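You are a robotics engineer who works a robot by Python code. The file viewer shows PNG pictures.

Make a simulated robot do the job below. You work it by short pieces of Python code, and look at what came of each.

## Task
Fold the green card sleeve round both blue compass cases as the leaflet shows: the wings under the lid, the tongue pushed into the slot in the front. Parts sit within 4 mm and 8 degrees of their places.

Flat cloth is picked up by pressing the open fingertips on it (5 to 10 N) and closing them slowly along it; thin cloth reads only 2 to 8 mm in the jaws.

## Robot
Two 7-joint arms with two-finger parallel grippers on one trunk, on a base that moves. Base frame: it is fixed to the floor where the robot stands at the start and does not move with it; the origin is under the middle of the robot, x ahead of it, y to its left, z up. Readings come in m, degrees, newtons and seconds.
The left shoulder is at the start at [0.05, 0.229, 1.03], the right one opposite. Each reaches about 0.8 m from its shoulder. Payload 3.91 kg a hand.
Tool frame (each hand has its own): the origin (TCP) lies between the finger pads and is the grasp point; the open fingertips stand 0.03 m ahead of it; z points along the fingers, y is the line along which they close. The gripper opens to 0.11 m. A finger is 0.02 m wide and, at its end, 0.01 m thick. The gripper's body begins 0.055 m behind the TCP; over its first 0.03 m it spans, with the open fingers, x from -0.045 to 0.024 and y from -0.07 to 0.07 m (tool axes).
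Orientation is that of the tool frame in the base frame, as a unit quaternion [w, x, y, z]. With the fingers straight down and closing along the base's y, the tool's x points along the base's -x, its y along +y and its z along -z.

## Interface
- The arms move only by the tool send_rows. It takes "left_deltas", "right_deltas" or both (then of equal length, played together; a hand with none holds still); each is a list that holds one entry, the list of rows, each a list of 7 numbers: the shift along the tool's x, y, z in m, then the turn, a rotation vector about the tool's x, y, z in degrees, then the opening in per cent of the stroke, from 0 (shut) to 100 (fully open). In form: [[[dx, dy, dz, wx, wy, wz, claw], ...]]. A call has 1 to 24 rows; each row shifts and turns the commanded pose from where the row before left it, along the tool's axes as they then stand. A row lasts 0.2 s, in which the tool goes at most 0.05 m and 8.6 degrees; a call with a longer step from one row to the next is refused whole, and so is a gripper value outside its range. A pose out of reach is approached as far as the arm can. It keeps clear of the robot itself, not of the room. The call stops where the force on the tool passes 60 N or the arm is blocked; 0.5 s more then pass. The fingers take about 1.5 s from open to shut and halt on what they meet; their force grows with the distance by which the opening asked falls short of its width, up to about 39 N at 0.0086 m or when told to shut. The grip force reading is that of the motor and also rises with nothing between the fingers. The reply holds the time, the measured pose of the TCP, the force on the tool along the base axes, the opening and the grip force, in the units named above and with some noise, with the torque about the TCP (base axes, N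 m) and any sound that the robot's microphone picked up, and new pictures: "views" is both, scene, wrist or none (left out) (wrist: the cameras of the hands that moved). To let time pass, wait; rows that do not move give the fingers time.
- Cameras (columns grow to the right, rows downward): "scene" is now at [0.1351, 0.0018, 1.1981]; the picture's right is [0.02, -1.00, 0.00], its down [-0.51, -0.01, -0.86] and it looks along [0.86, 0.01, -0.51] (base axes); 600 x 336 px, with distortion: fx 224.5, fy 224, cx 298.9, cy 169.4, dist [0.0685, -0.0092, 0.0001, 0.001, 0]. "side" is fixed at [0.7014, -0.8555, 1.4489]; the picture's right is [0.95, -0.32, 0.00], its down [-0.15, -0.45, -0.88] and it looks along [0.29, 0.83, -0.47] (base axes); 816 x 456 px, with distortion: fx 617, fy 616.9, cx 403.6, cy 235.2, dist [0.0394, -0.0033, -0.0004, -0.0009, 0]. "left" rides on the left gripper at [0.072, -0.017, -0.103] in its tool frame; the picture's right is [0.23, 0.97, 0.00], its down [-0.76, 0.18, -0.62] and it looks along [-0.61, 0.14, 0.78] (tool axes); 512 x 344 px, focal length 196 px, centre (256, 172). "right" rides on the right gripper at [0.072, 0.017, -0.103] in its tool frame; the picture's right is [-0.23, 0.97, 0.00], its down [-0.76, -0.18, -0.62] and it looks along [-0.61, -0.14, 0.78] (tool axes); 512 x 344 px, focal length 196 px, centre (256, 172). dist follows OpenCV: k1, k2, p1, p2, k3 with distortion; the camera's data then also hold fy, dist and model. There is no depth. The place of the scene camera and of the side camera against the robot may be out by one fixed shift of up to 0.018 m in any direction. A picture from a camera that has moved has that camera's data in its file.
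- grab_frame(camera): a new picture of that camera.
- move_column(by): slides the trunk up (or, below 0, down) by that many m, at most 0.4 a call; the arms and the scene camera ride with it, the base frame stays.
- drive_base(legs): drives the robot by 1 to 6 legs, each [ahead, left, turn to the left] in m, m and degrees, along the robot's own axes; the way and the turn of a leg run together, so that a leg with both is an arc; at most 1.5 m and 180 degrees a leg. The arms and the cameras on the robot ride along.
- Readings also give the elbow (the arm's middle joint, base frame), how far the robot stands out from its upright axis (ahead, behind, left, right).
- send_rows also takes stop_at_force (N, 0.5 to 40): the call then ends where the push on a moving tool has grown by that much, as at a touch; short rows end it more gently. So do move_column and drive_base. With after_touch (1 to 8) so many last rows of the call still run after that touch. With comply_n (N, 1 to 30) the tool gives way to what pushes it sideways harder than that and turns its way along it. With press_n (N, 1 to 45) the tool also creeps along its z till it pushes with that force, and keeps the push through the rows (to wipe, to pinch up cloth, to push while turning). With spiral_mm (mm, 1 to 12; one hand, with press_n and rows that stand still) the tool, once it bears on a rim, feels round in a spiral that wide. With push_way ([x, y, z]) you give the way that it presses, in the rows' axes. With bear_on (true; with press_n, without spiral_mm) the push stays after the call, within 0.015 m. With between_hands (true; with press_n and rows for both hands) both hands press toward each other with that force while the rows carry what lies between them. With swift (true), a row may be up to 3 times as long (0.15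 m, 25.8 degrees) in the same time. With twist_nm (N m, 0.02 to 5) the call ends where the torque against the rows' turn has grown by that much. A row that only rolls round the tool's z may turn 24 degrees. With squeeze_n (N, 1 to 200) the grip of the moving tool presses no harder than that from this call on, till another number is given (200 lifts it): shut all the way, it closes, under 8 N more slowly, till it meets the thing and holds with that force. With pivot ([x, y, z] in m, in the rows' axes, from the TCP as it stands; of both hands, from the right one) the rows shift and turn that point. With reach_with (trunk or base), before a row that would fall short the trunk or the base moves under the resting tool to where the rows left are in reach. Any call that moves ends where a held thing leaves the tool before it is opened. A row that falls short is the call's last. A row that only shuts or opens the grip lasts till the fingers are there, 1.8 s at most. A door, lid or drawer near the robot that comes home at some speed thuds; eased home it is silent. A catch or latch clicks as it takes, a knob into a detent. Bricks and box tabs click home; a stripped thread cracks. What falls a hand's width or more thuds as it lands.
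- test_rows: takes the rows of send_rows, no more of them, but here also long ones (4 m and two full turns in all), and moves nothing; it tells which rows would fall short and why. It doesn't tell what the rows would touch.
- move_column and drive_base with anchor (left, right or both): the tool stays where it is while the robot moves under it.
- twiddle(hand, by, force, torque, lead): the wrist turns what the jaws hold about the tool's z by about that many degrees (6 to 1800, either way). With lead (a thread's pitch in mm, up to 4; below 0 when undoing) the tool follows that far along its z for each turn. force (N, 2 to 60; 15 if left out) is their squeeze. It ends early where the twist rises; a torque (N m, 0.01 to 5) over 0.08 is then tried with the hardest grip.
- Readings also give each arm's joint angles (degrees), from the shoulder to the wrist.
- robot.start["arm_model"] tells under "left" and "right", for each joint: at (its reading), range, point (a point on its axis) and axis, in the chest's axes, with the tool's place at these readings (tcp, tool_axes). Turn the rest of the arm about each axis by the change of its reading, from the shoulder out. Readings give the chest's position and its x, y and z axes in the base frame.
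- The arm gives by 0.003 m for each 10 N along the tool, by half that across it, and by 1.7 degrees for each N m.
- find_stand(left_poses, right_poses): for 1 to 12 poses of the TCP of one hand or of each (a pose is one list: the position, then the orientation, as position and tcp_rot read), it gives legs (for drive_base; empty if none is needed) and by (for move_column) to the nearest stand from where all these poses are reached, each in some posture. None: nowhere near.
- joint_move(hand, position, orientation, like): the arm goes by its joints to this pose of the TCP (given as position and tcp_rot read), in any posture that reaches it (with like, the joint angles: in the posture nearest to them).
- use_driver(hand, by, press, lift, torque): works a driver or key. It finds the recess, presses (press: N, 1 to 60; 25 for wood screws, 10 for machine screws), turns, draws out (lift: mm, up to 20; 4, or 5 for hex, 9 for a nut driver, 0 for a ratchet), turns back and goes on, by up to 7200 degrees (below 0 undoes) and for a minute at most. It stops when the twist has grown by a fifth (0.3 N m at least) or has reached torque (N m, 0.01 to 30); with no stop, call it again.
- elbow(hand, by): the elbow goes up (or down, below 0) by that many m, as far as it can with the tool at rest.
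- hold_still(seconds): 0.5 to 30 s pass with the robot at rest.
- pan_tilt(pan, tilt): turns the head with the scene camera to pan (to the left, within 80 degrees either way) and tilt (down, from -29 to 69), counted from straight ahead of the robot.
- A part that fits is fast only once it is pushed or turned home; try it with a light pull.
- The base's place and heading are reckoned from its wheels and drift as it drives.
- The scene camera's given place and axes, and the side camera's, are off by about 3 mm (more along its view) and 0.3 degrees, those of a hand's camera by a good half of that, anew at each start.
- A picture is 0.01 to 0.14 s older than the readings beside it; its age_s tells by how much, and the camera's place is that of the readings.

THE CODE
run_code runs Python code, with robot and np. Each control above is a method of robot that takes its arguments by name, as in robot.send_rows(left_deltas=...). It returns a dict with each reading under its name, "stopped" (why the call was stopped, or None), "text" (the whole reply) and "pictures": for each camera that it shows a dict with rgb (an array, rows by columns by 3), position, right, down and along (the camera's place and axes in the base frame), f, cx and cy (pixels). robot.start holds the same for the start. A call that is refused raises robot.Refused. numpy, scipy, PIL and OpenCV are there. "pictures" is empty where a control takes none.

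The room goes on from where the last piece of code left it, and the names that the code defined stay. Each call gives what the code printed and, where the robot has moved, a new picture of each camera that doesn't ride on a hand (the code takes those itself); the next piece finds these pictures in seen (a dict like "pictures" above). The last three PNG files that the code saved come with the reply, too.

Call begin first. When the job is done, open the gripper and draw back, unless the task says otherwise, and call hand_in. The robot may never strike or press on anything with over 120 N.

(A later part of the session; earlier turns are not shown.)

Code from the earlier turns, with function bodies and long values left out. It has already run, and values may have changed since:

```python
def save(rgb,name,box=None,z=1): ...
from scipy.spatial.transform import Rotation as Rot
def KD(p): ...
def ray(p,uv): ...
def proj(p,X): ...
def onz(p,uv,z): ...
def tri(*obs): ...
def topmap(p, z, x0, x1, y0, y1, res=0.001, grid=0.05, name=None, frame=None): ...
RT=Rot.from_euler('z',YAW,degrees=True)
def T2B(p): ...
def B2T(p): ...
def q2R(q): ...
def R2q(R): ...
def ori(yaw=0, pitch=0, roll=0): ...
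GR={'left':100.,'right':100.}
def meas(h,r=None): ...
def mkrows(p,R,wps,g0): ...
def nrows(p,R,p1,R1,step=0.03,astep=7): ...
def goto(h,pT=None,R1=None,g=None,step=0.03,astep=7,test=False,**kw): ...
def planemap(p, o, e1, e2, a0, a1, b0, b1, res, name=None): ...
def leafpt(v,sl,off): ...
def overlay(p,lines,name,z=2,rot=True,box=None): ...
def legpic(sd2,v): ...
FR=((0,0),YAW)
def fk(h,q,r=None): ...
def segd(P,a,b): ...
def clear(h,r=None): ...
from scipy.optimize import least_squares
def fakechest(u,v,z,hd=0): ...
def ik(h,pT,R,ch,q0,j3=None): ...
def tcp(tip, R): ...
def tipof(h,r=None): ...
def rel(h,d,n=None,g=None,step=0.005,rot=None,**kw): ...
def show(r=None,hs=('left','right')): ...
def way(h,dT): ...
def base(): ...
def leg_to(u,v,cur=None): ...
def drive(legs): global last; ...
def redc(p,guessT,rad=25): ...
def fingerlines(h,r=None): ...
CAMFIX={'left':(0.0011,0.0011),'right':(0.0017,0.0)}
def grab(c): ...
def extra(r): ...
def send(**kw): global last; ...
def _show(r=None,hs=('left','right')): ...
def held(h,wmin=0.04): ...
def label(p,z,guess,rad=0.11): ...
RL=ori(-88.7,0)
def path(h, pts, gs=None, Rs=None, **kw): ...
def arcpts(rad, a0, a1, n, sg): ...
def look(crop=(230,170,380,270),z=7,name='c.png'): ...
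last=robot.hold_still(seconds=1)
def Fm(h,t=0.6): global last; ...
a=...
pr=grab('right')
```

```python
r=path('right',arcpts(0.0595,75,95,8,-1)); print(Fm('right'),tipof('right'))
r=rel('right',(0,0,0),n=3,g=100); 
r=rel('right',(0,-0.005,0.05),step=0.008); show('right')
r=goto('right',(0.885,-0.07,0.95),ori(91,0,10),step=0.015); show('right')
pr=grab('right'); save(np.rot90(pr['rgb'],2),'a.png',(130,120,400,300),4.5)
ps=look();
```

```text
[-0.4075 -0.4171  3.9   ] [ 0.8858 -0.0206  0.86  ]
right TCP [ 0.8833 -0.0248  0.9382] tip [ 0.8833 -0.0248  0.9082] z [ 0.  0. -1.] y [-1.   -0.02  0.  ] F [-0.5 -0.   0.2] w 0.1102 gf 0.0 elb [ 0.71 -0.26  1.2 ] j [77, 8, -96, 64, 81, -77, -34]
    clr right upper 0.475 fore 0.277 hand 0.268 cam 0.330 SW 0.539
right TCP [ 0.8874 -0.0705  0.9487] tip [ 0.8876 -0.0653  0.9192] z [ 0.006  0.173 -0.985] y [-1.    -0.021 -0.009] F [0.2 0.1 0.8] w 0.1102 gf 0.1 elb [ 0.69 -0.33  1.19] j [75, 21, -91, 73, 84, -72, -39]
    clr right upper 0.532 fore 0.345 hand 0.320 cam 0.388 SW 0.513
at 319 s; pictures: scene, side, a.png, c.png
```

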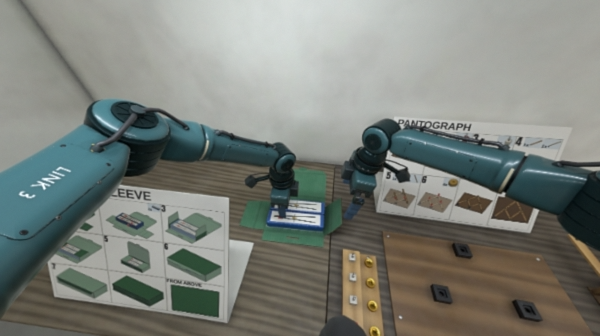

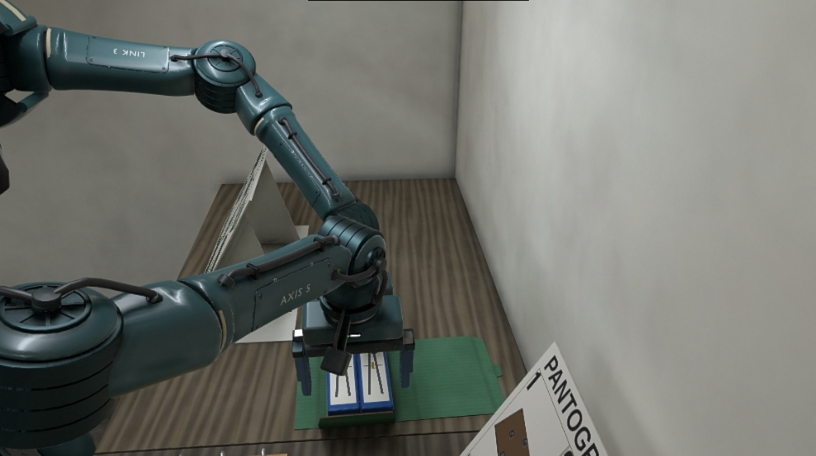

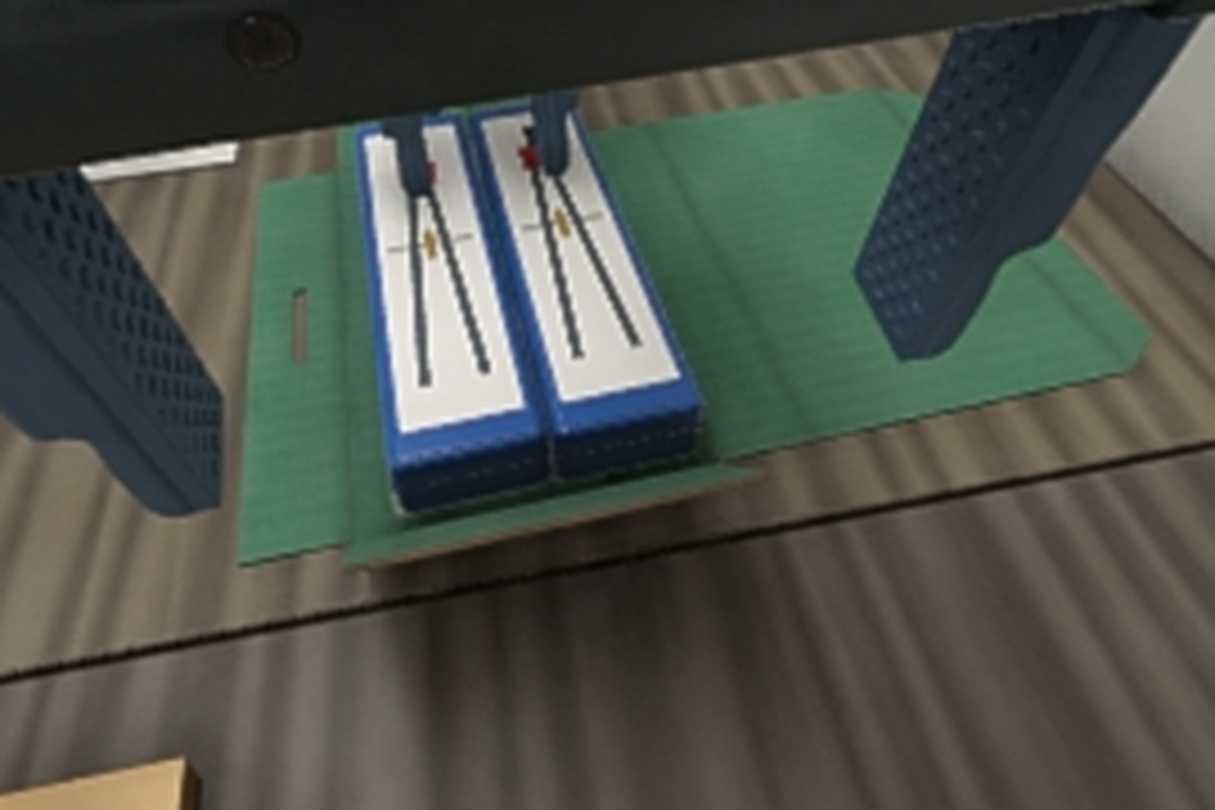

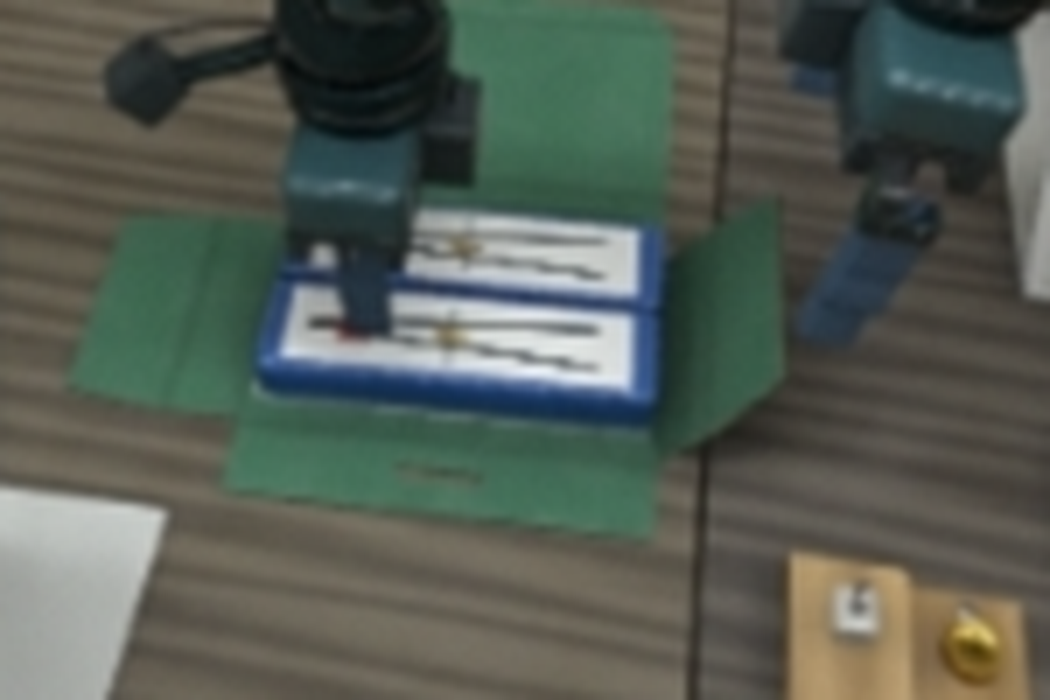

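```python
DIM=dict(bx=0.0545,by=0.0935,sw=0.0325,wg=0.046,fw=0.0335,bw=0.035,lid=0.1135,fl=0.0185,tg=0.011,s0=0.0135,s1=0.0185,hw=0.092)
SL=dict(u=0.8825,v=0.0785,yaw=1.4,z=0.8003,R1=60,R2=0,L1=0,L2=0,F=0,B1=0,B2=0,B3=0,B4=0)
def panels(S=None,D=None):
    S=S or SL; D=D or DIM; P={}
    bx,by,hw=D['bx'],D['by'],D['hw']
    P['base']=[(-bx,-by,0),(bx,-by,0),(bx,by,0),(-bx,by,0)]
    def chain(o,d,w,segs):
        o=np.array(o,float);d=np.array(d,float);w=np.array(w,float);a=0
        for name,ang,ln,w0,w1 in segs:
            a+=ang; e=d*np.cos(np.radians(a))+np.array([0,0,1.])*np.sin(np.radians(a)); o1=o+e*ln
            P[name]=[o-w*w0,o+w*w0,o1+w*w1,o1-w*w1]
            if name=='F': P['slot']=[o+e*D['s0']-w*0.0185,o+e*D['s0']+w*0.0185,o+e*D['s1']+w*0.0185,o+e*D['s1']-w*0.0185]
            o=o1
    for k,sg in(('R',-1),('L',1)):
        chain((0,sg*by,0),(0,sg,0),(1,0,0),[(k+'1',S[k+'1'],D['sw'],0.0535,0.0535),(k+'2',S[k+'2'],D['wg'],0.0535,0.0475)])
    chain((-bx,0,0),(-1,0,0),(0,1,0),[('F',S['F'],D['fw'],hw,hw)])
    chain((bx,0,0),(1,0,0),(0,1,0),[('B1',S['B1'],D['bw'],hw,hw),('B2',S['B2'],D['lid'],hw,hw),('B3',S['B3'],D['fl'],hw,hw-0.011),('B4',S['B4'],D['tg'],0.0155,0.0125)])
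    Rz=Rot.from_euler('z',S['yaw'],degrees=True); o=np.array([S['u'],S['v'],S['z']])
    return {k:Rz.apply(np.array(v,float))+o for k,v in P.items()}
def S2T(p,S=None):
    S=S or SL; return Rot.from_euler('z',S['yaw'],degrees=True).apply(np.array(p,float))+np.array([S['u'],S['v'],S['z']])
def T2S(p,S=None):
    S=S or SL; return Rot.from_euler('z',-S['yaw'],degrees=True).apply(np.array(p,float)-np.array([S['u'],S['v'],S['z']]))
def slines(S=None,keys=None,col='red'):
    return [(T2B(np.vstack([v,v[:1]])),col) for k,v in panels(S).items() if keys is None or k in keys]
def autobox(p,pts,m=12):
    uv=proj(p,T2B(pts)); H,W=p['rgb'].shape[:2]
    return (int(max(0,uv[:,0].min()-m)),int(max(0,uv[:,1].min()-m)),int(min(W,uv[:,0].max()+m)),int(min(H,uv[:,1].max()+m)))
def view(p,name,S=None,keys=None,draw=True,box=None,rot=None,extra_lines=[],size=1100,m=12):
    P=panels(S)
    box=box or autobox(p,np.vstack([v for k,v in P.items() if keys is None or k in keys]),m)
    z=min(10,max(1,int(size/max(box[2]-box[0],box[3]-box[1]))))
    if rot is None: rot='position0' in p
    overlay(p,(slines(S,keys) if draw else [])+extra_lines,name,z,rot,box)
    VIEW[name]=(p,box,z,rot)
VIEW={}
def px(name,x,y):
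    p,box,z,rot=VIEW[name]
    if rot: x=(box[2]-box[0])*z-1-x; y=(box[3]-box[1])*z-1-y
    return p,((x+0.5)/z-0.5+box[0],(y+0.5)/z-0.5+box[1])
view(pr,'a.png'); view(ps,'b.png')
```

```text
at 319 s; pictures: a.png, b.png
```

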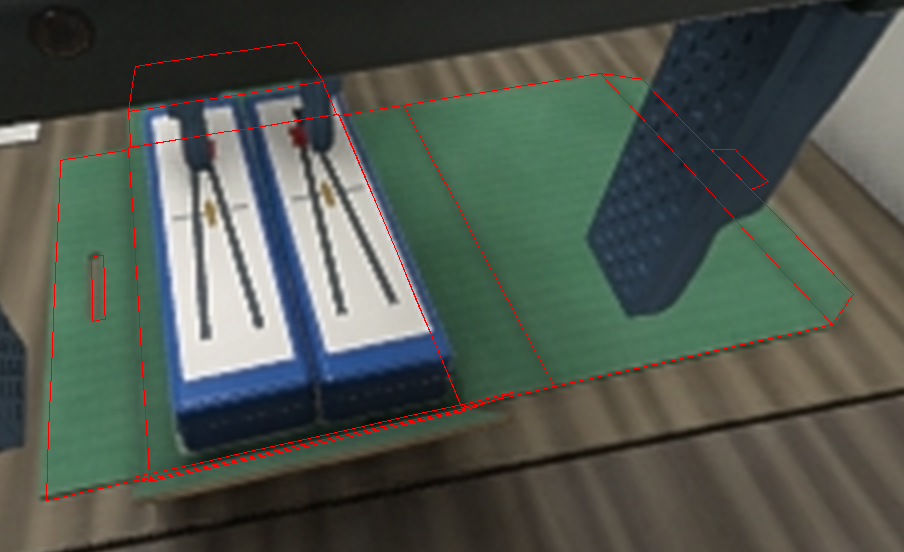

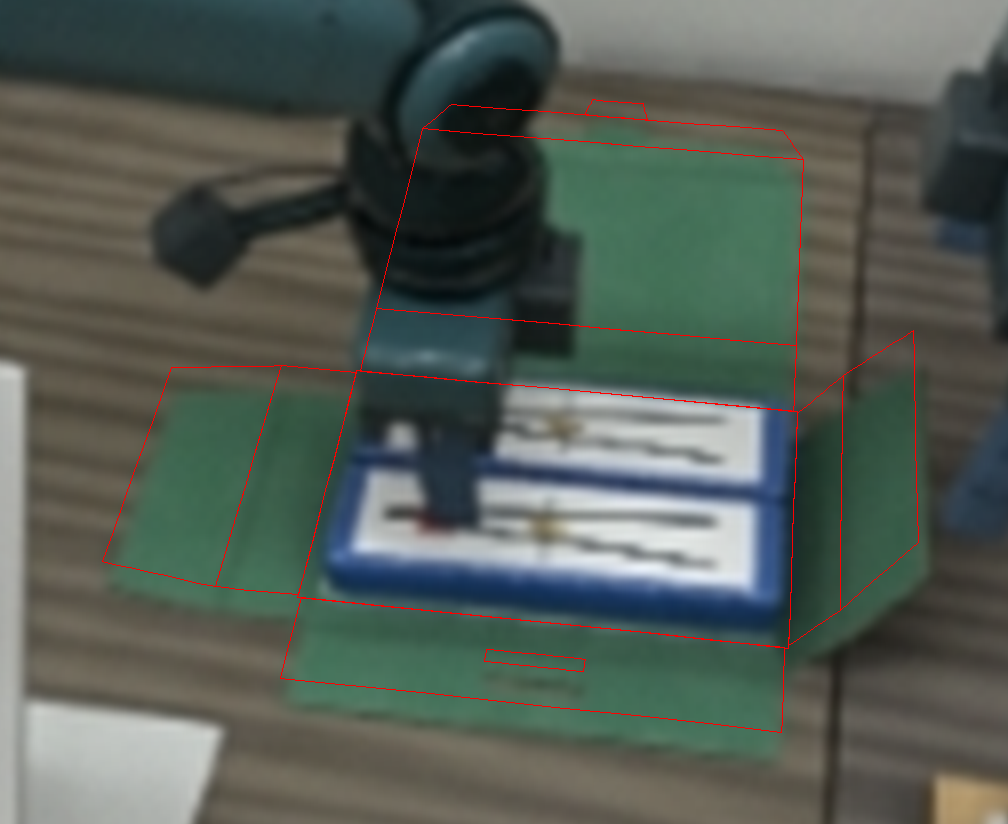

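```python
CAMFIX['scene']=(0.0,-0.0076)
_view=view
def view(p,name,**k):
    k.setdefault('rot',abs(p['f']-196.2)<1); _view(p,name,**k)
def wingpath(sg,tilt,stages,rad=0.036,S=None,hw=0.01):
    # tip-centre points (T frame) so that the fingertip touches the wing at rad; stages: (wall,wing abs)
    out=[]
    ow=np.array([0,sg,0.]);up=np.array([0,0,1.])
    xin=-ow*np.cos(np.radians(tilt))+up*np.sin(np.radians(tilt))   # leading side of the finger
    for a,psi in stages:
        top=ow*(DIM['by']+DIM['sw']*np.cos(np.radians(a)))+up*DIM['sw']*np.sin(np.radians(a))
        e=ow*np.cos(np.radians(psi))+up*np.sin(np.radians(psi)); n=-ow*np.sin(np.radians(psi))+up*np.cos(np.radians(psi))
        c=top+e*rad-n*0.0008
        tip=c-xin*hw
        tr=tip-xin*hw; d=(tr-c)@n
        if d>0: tip=tip-n*d
        out.append(S2T(tip,S))
    return out
def tippath(h,tips,R,**kw):
    p0=tipof(h); return path(h,[t-p0 for t in tips],**kw)
Rw=ori(91.4,0,15)
st=[(a,a) for a in np.linspace(40,97,10)]+[(97,p_) for p_ in np.linspace(104,181,12)]
tp=wingpath(-1,15,st); print(np.array(tp)[[0,9,15,-1]])
r=goto('right',tcp(tp[0]+(0,-0.01,0.05),Rw),Rw,g=35,squeeze_n=200); 
r=goto('right',tcp(tp[0],Rw),Rw,step=0.01); show('right')
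r=tippath('right',tp[1:14],Rw); print(Fm('right')); ps=look(name='a.png')
r=tippath('right',tp[14:],Rw); print(Fm('right')); show(); ps=look(name='b.png')
pr=grab('right'); view(pr,'c.png',S=dict(SL,R1=97,R2=85),keys=['base','R1','R2'])
```

```text
[[ 0.8863 -0.0776  0.8411]
 [ 0.8848 -0.0171  0.8658]
 [ 0.8843  0.006   0.8542]
 [ 0.884   0.0154  0.8357]]
right TCP [ 0.8868 -0.085   0.8718] tip [ 0.8868 -0.0771  0.8429] z [-0.001  0.266 -0.964] y [-1.    -0.024 -0.006] F [ 0.8 -1.  -0.2] w 0.0384 gf 0.0 elb [ 0.68 -0.33  1.15] j [66, 22, -90, 65, 85, -61, -49]
    clr right upper 0.529 fore 0.366 hand 0.356 cam 0.422 SW 0.534
[ 1.0577 -1.2733  1.    ]
[1.1924 1.7602 2.1   ]
left TCP [0.8886 0.1151 0.8582] tip [0.8886 0.1151 0.8282] z [ 0.001  0.002 -1.   ] y [1.    0.024 0.001] F [-0.4  0.2  9.3] w 0.0412 gf 0.0 elb [0.71 0.28 1.22] j [83, 13, -125, 63, 102, -54, -40]
right TCP [0.8849 0.0062 0.8655] tip [0.8849 0.0141 0.8366] z [ 0.001  0.265 -0.964] y [-1.    -0.024 -0.007] F [1.2 1.8 2.1] w 0.0382 gf 0.0 elb [ 0.69 -0.25  1.14] j [65, 7, -91, 55, 83, -61, -44]
    clr left upper 0.166 fore 0.103 hand 0.177 cam 0.183 SW 0.541
    clr right upper 0.457 fore 0.283 hand 0.278 cam 0.344 SW 0.559
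at 329 s; pictures: scene, side, a.png, b.png, c.png
```

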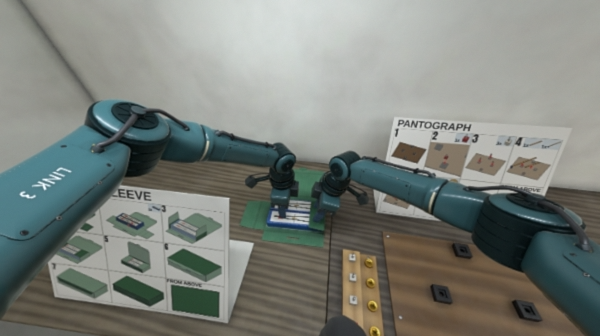

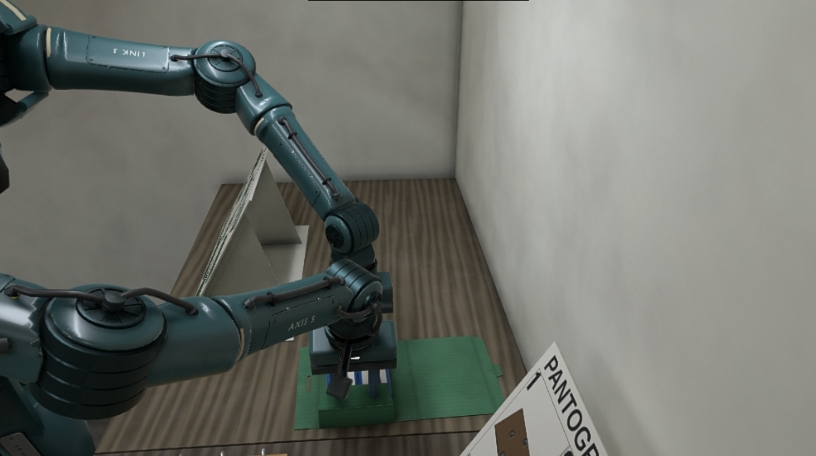

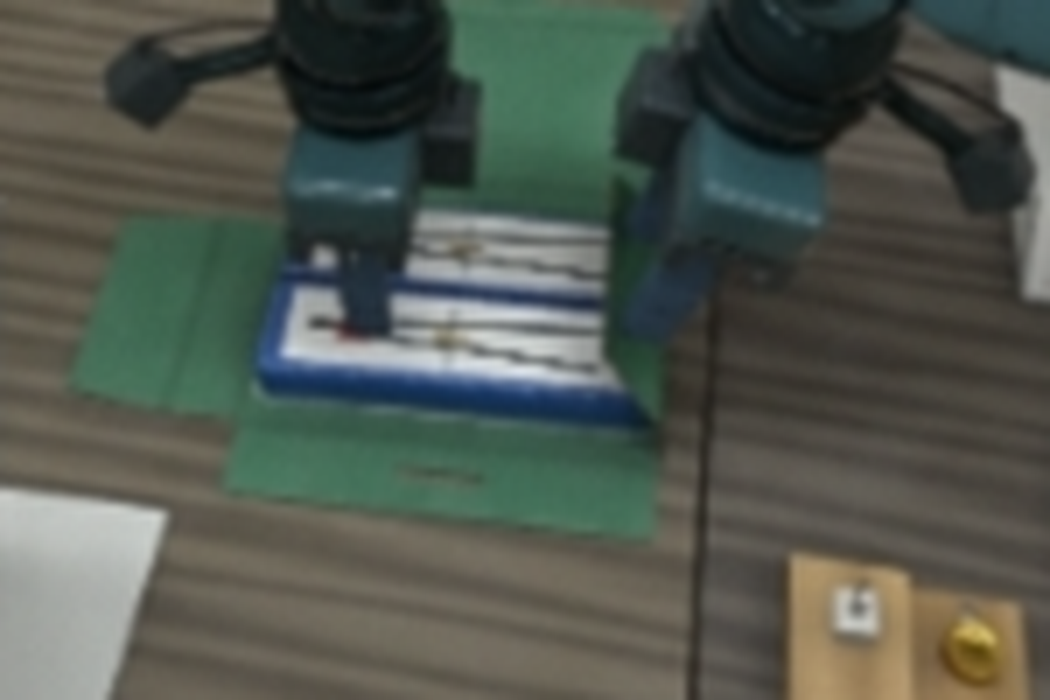

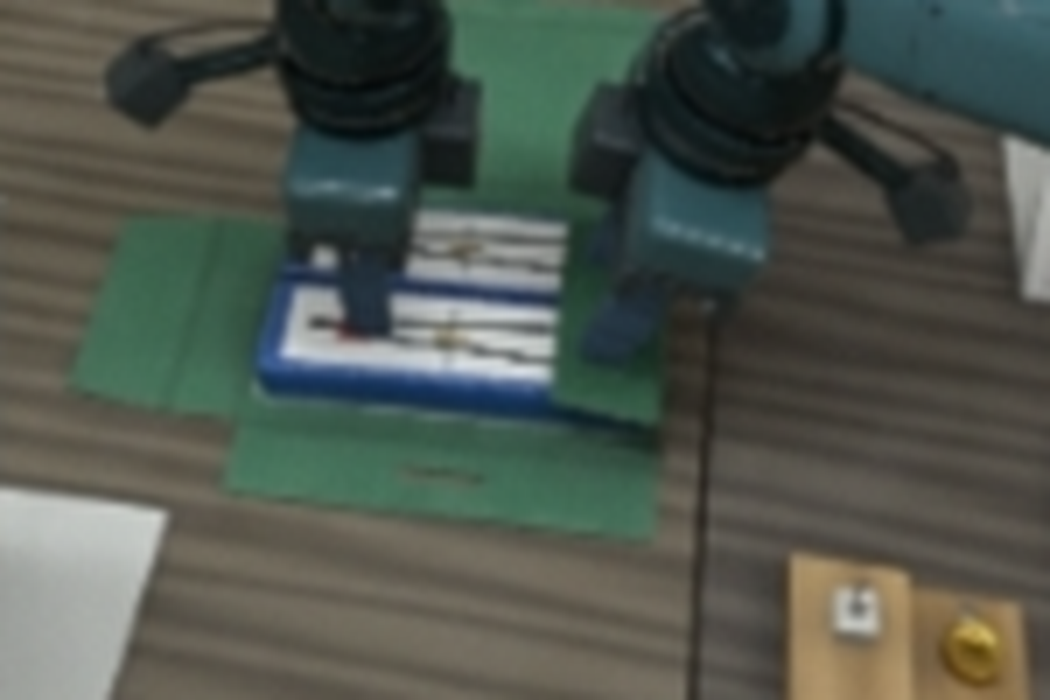

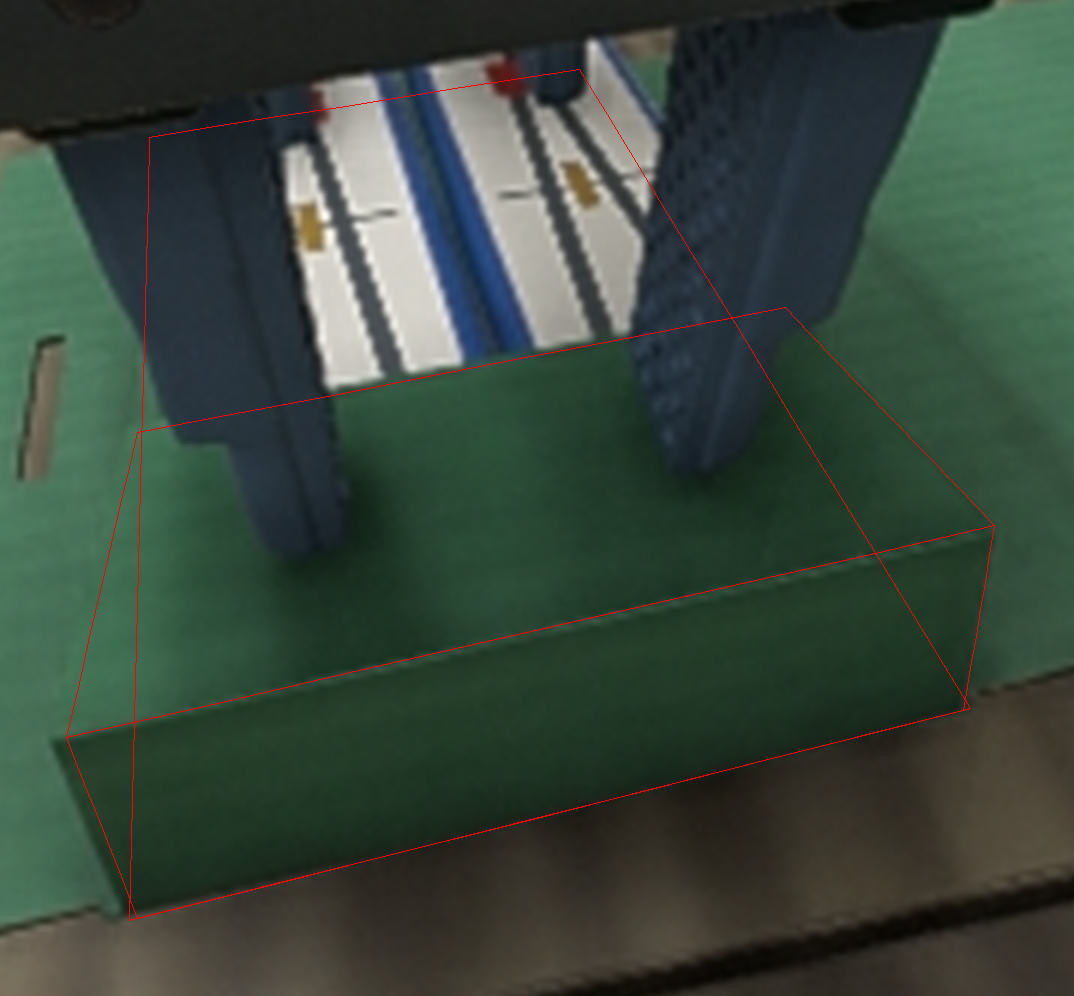

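```python
r=rel('right',(0,0,-0.005),step=0.001,stop_at_force=3); print(Fm('right',10)); show('right')
r=tippath('right',tp[::-1][1:20],Rw)
r=goto('right',(0.885,-0.09,0.93),ori(91,0,20),g=100,step=0.015); show('right')
pr=grab('right'); view(pr,'a.png',S=dict(SL,R1=60,R2=50),keys=['base','R1','R2'])
ps=grab('scene'); view(ps,'b.png',S=dict(SL,R1=60,R2=50),keys=['base','R1','R2','F'])
```

```text
!! ["stopped in row 3 (right hand): the force on the tool changed by as much as was asked; the commanded pose now lies on the row's line, as far along as t"]
[-0.4233 -1.1449  1.9   ]
right TCP [0.885  0.0062 0.8652] tip [0.8849 0.0141 0.8363] z [-0.002  0.264 -0.964] y [-1.    -0.021 -0.004] F [-0.4 -1.1  1.9] w 0.0386 gf 0.5 elb [ 0.69 -0.25  1.14] j [65, 7, -91, 55, 83, -61, -45]
    clr right upper 0.457 fore 0.284 hand 0.279 cam 0.344 SW 0.559
right TCP [ 0.887  -0.0903  0.9301] tip [ 0.8871 -0.08    0.9019] z [ 0.003  0.341 -0.94 ] y [-1.   -0.02 -0.01] F [-0.1  0.3  0.6] w 0.11 gf 0.0 elb [ 0.67 -0.36  1.17] j [69, 27, -86, 74, 88, -64, -48]
    clr right upper 0.550 fore 0.386 hand 0.348 cam 0.422 SW 0.510
at 346 s; pictures: scene, side, a.png, b.png
```

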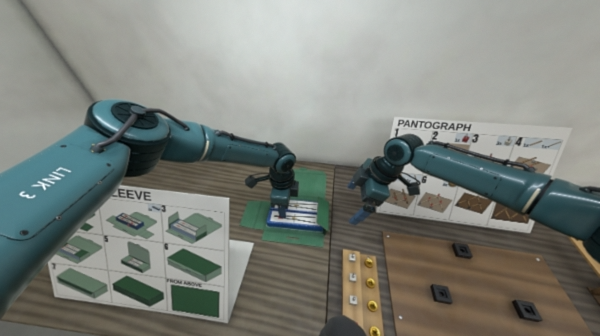

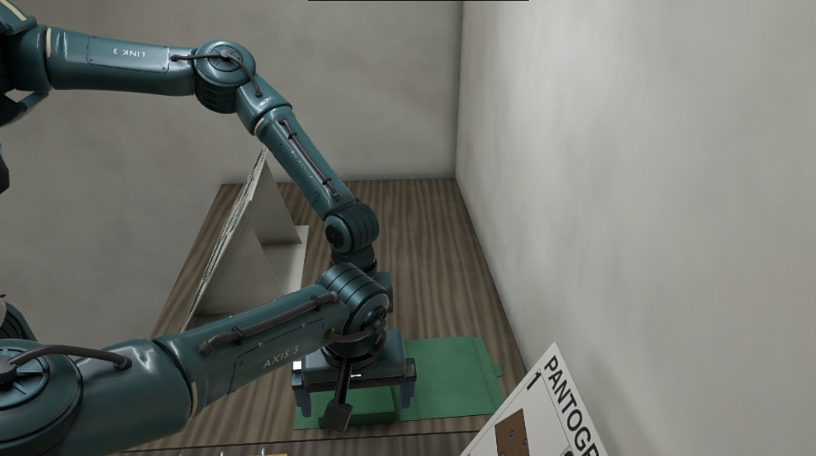

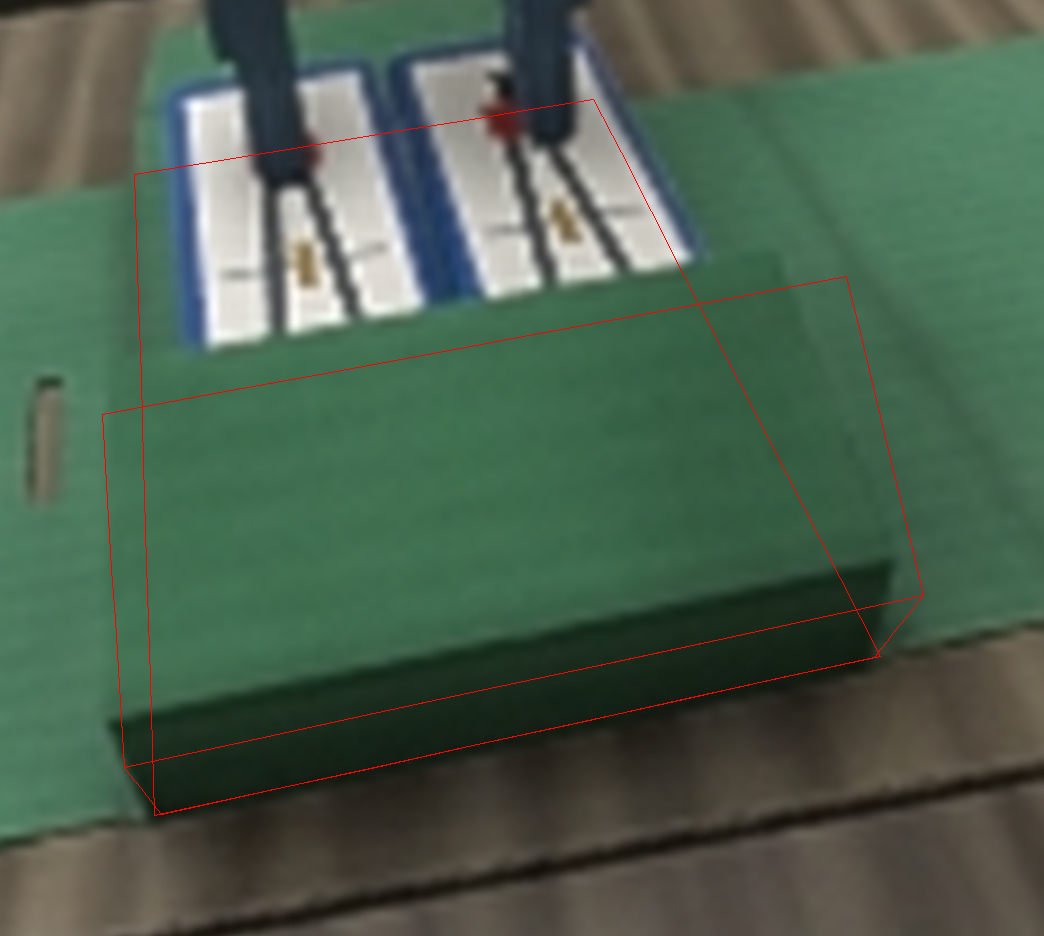

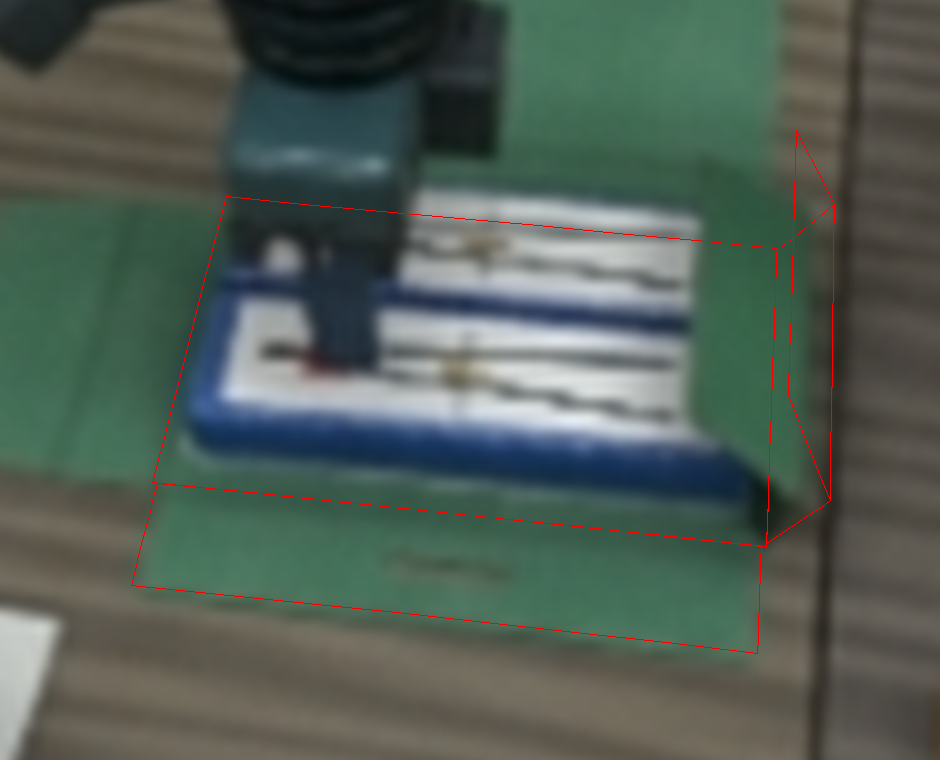

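```python
def fit(obs,free,S=None):
    # obs: (panel,corner,(p,uv))
    S=dict(S or SL)
    def f(x):
        S2=dict(S,**dict(zip(free,x))); P=panels(S2)
        return np.concatenate([proj(p,T2B(P[k][i]))[0]-np.array(uv) for k,i,(p,uv) in obs])
    sc_=[0.001 if k in 'uvz' else 1 for k in free]
    o=least_squares(f,[S[k] for k in free],x_scale=sc_,diff_step=None)
    print({k:round(float(x),4 if k in 'uvz' else 1) for k,x in zip(free,o.x)},'res px',o.fun.round(1))
    return dict(S,**dict(zip(free,[float(x) for x in o.x])))
SL=fit([('R2',0,px('a.png',108,722)),('R2',1,px('a.png',893,562)),('R2',2,px('a.png',782,254)),('R2',3,px('b.png',688,412)),('R2',2,px('b.png',701,158)),('R2',0,px('b.png',797,500))],['R1','R2'],dict(SL,R1=75,R2=65))
st=[(75,p_) for p_ in (125,)]+[(a,p_) for a,p_ in zip(np.linspace(78,98,12),np.linspace(132,182,12))]
tp=wingpath(-1,15,st)
r=goto('right',tcp(tp[0]+(0,-0.005,0.02),Rw),Rw,g=35); r=rel('right',(0,0,0),n=2)
r=goto('right',tcp(tp[0],Rw),Rw,step=0.01)
r=tippath('right',tp[1:],Rw)
for i in range(3): print(Fm('right',15),tipof('right'))
pr=grab('right'); view(pr,'c.png',S=dict(SL,R1=97,R2=85),keys=['base','R1','R2'])
r=tippath('right',tp[::-1][1:],Rw)
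r=goto('right',(0.885,-0.09,0.93),ori(91,0,20),g=100,step=0.015); show('right')
pr=grab('right'); view(pr,'a.png',keys=['base','R1','R2'])
ps=grab('scene'); view(ps,'b.png',keys=['base','R1','R2','F'])
```

```text
{'R1': 70.9, 'R2': 74.3} res px [-1.2  0.3 -1.6  1.   0.5 -0.2 -0.1  0.1  0.4 -0.7  1.5 -0.6]
[-0.5851  0.26    0.5   ] [0.8869 0.017  0.8348]
[-0.6517 -0.2744  0.6   ] [0.8869 0.017  0.8348]
[-0.5502 -0.6613  1.4   ] [0.8869 0.0169 0.8348]
right TCP [ 0.8856 -0.0911  0.9285] tip [ 0.8856 -0.0806  0.9004] z [-0.001  0.347 -0.938] y [-1.    -0.012 -0.004] F [-0.3 -0.1 -0.2] w 0.1103 gf 0.1 elb [ 0.67 -0.36  1.17] j [68, 27, -85, 74, 88, -65, -48]
    clr right upper 0.549 fore 0.387 hand 0.347 cam 0.423 SW 0.511
at 401 s; pictures: scene, side, c.png, a.png, b.png
```

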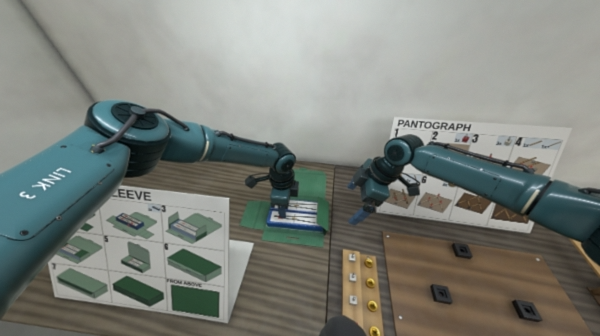

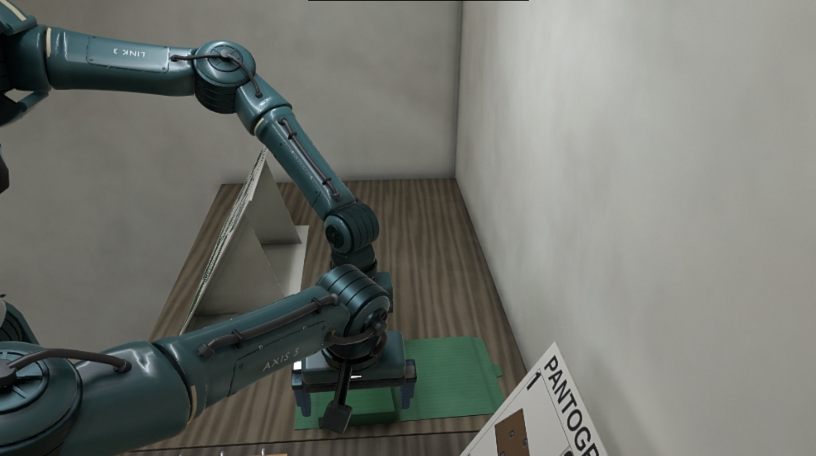

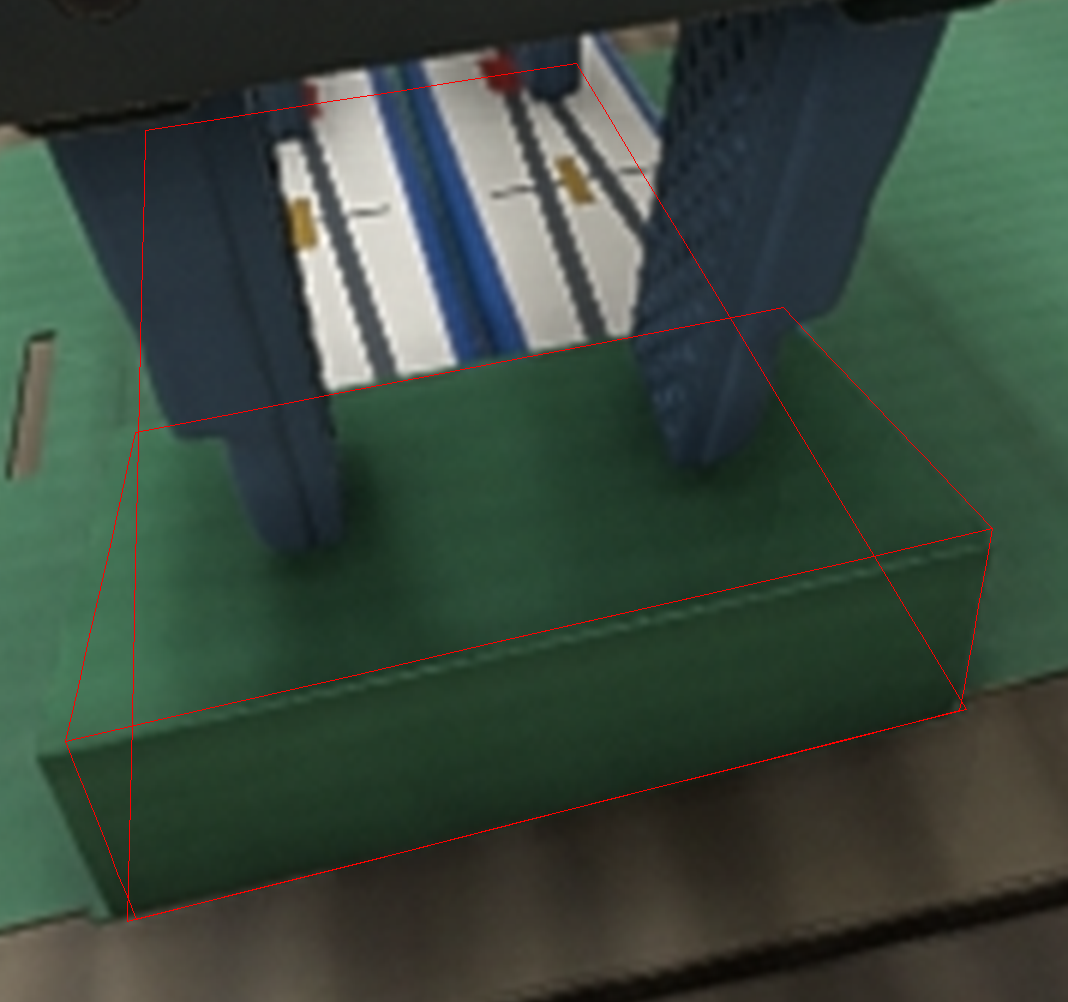

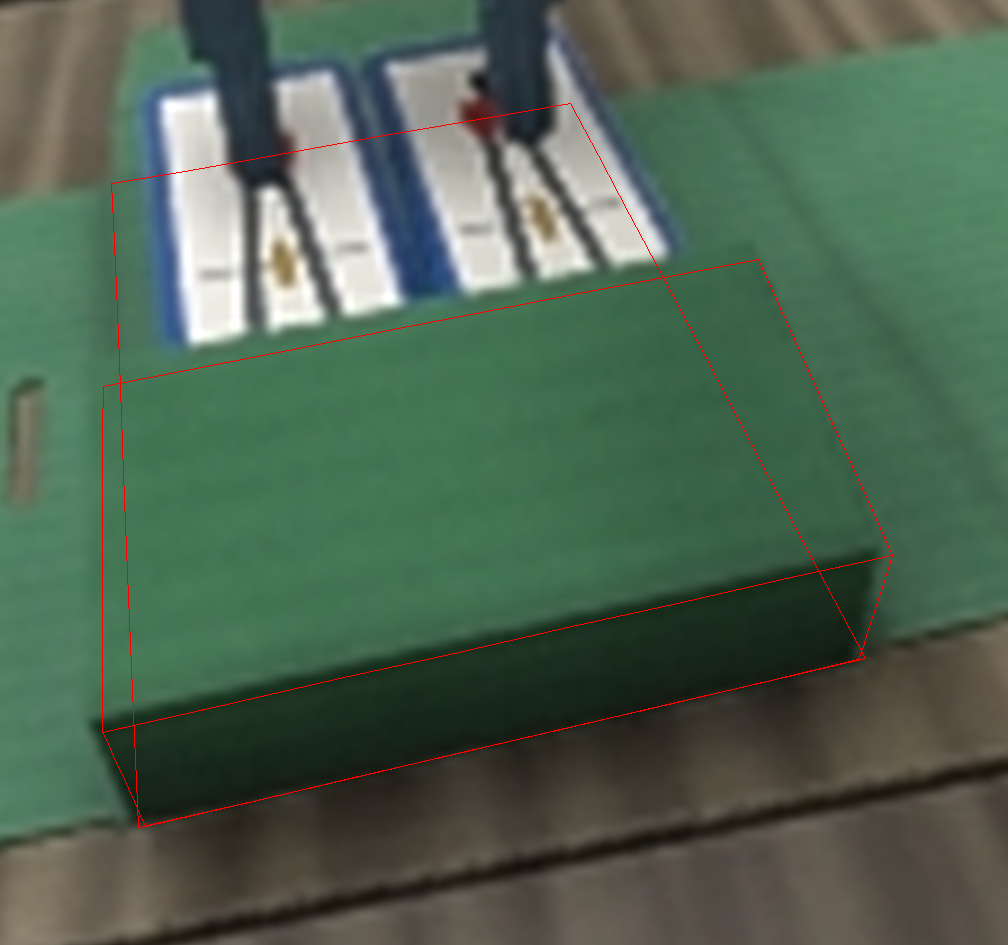

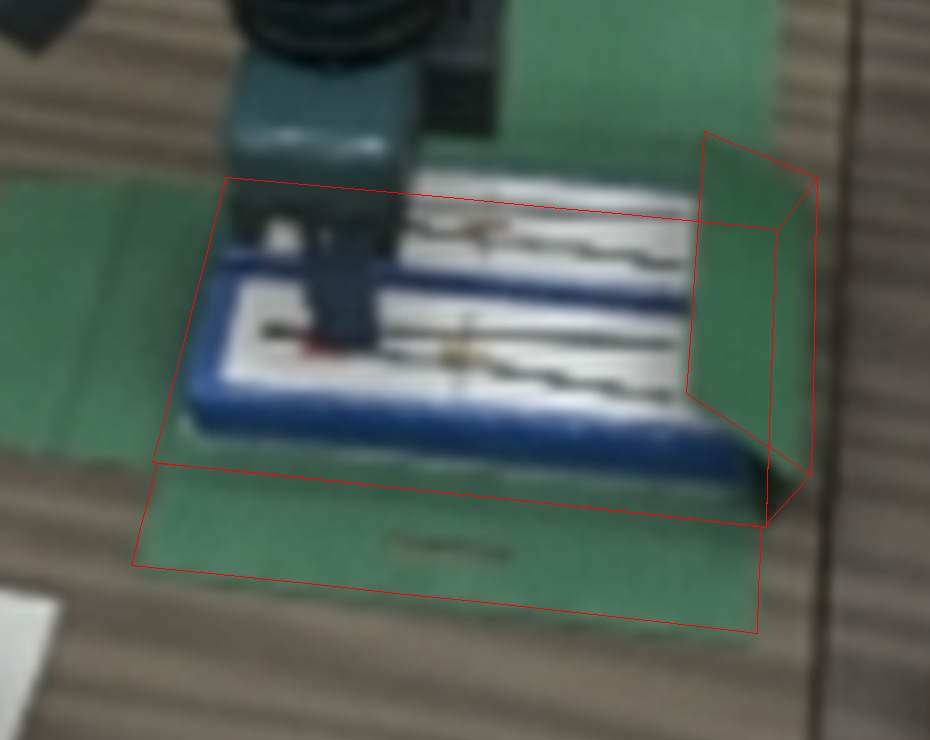

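```python
SL.update(R1=73,R2=74,u=0.8815)
r=rel('left',(0,0,0.06),step=0.01)
r=goto('left',(0.885,0.245,0.92),RL,g=100,step=0.015); 
last=robot.elbow(hand='left',by=0.06); show('left')
Rh=ori(91.4,0,8)
r=goto('right',tcp((0.885,0.045,0.89),Rh),Rh,g=38,step=0.015); r=rel('right',(0,0,0),n=2)
r=goto('right',tcp((0.886,0.048,0.838),Rh),Rh,step=0.008)
r=rel('right',(0,0,-0.012),step=0.001,stop_at_force=2.5)
r=rel('right',(0,0,0),n=4,press_n=8,bear_on=True,push_way=way('right',(0,0,-1))); show('right')
r=goto('left',(0.882,0.24,0.865),RL,step=0.01); show('left')
pl=grab('left'); view(pl,'a.png',keys=['L1','L2','F'])
topmap(pl,0.801,0.80,0.97,0.14,0.30,0.0002,0.01,'b.png',FR)
```

```text
left TCP [0.8834 0.2415 0.9196] tip [0.8835 0.2416 0.8896] z [ 0.001  0.004 -1.   ] y [1.    0.026 0.001] F [-0.1 -0.2 -0.5] w 0.1095 gf 0.1 elb [0.69 0.35 1.31] j [101, 25, -145, 77, 118, -46, -54]
    clr left upper 0.259 fore 0.147 hand 0.152 cam 0.155 SW 0.501
  !! ["stopped in row 11 (right hand): the force on the tool changed by as much as was asked; the commanded pose now lies on the row's line, as far along as "]
right TCP [0.8859 0.0444 0.8596] tip [0.8859 0.0485 0.8299] z [-0.002  0.137 -0.991] y [-1.    -0.022 -0.001] F [-1.2 -1.4  8.3] w 0.0417 gf 0.2 elb [ 0.69 -0.19  1.15] j [66, -4, -93, 42, 79, -66, -43]
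    clr right upper 0.394 fore 0.236 hand 0.235 cam 0.302 SW 0.584
left TCP [0.8825 0.2406 0.8664] tip [0.8826 0.2408 0.8364] z [ 0.001  0.004 -1.   ] y [1.    0.026 0.001] F [-0.1  0.1  0.3] w 0.1095 gf 0.1 elb [0.69 0.36 1.26] j [90, 27, -136, 71, 108, -47, -52]
    clr left upper 0.201 fore 0.107 hand 0.149 cam 0.172 SW 0.519
at 416 s; pictures: scene, side, a.png, b.png
```

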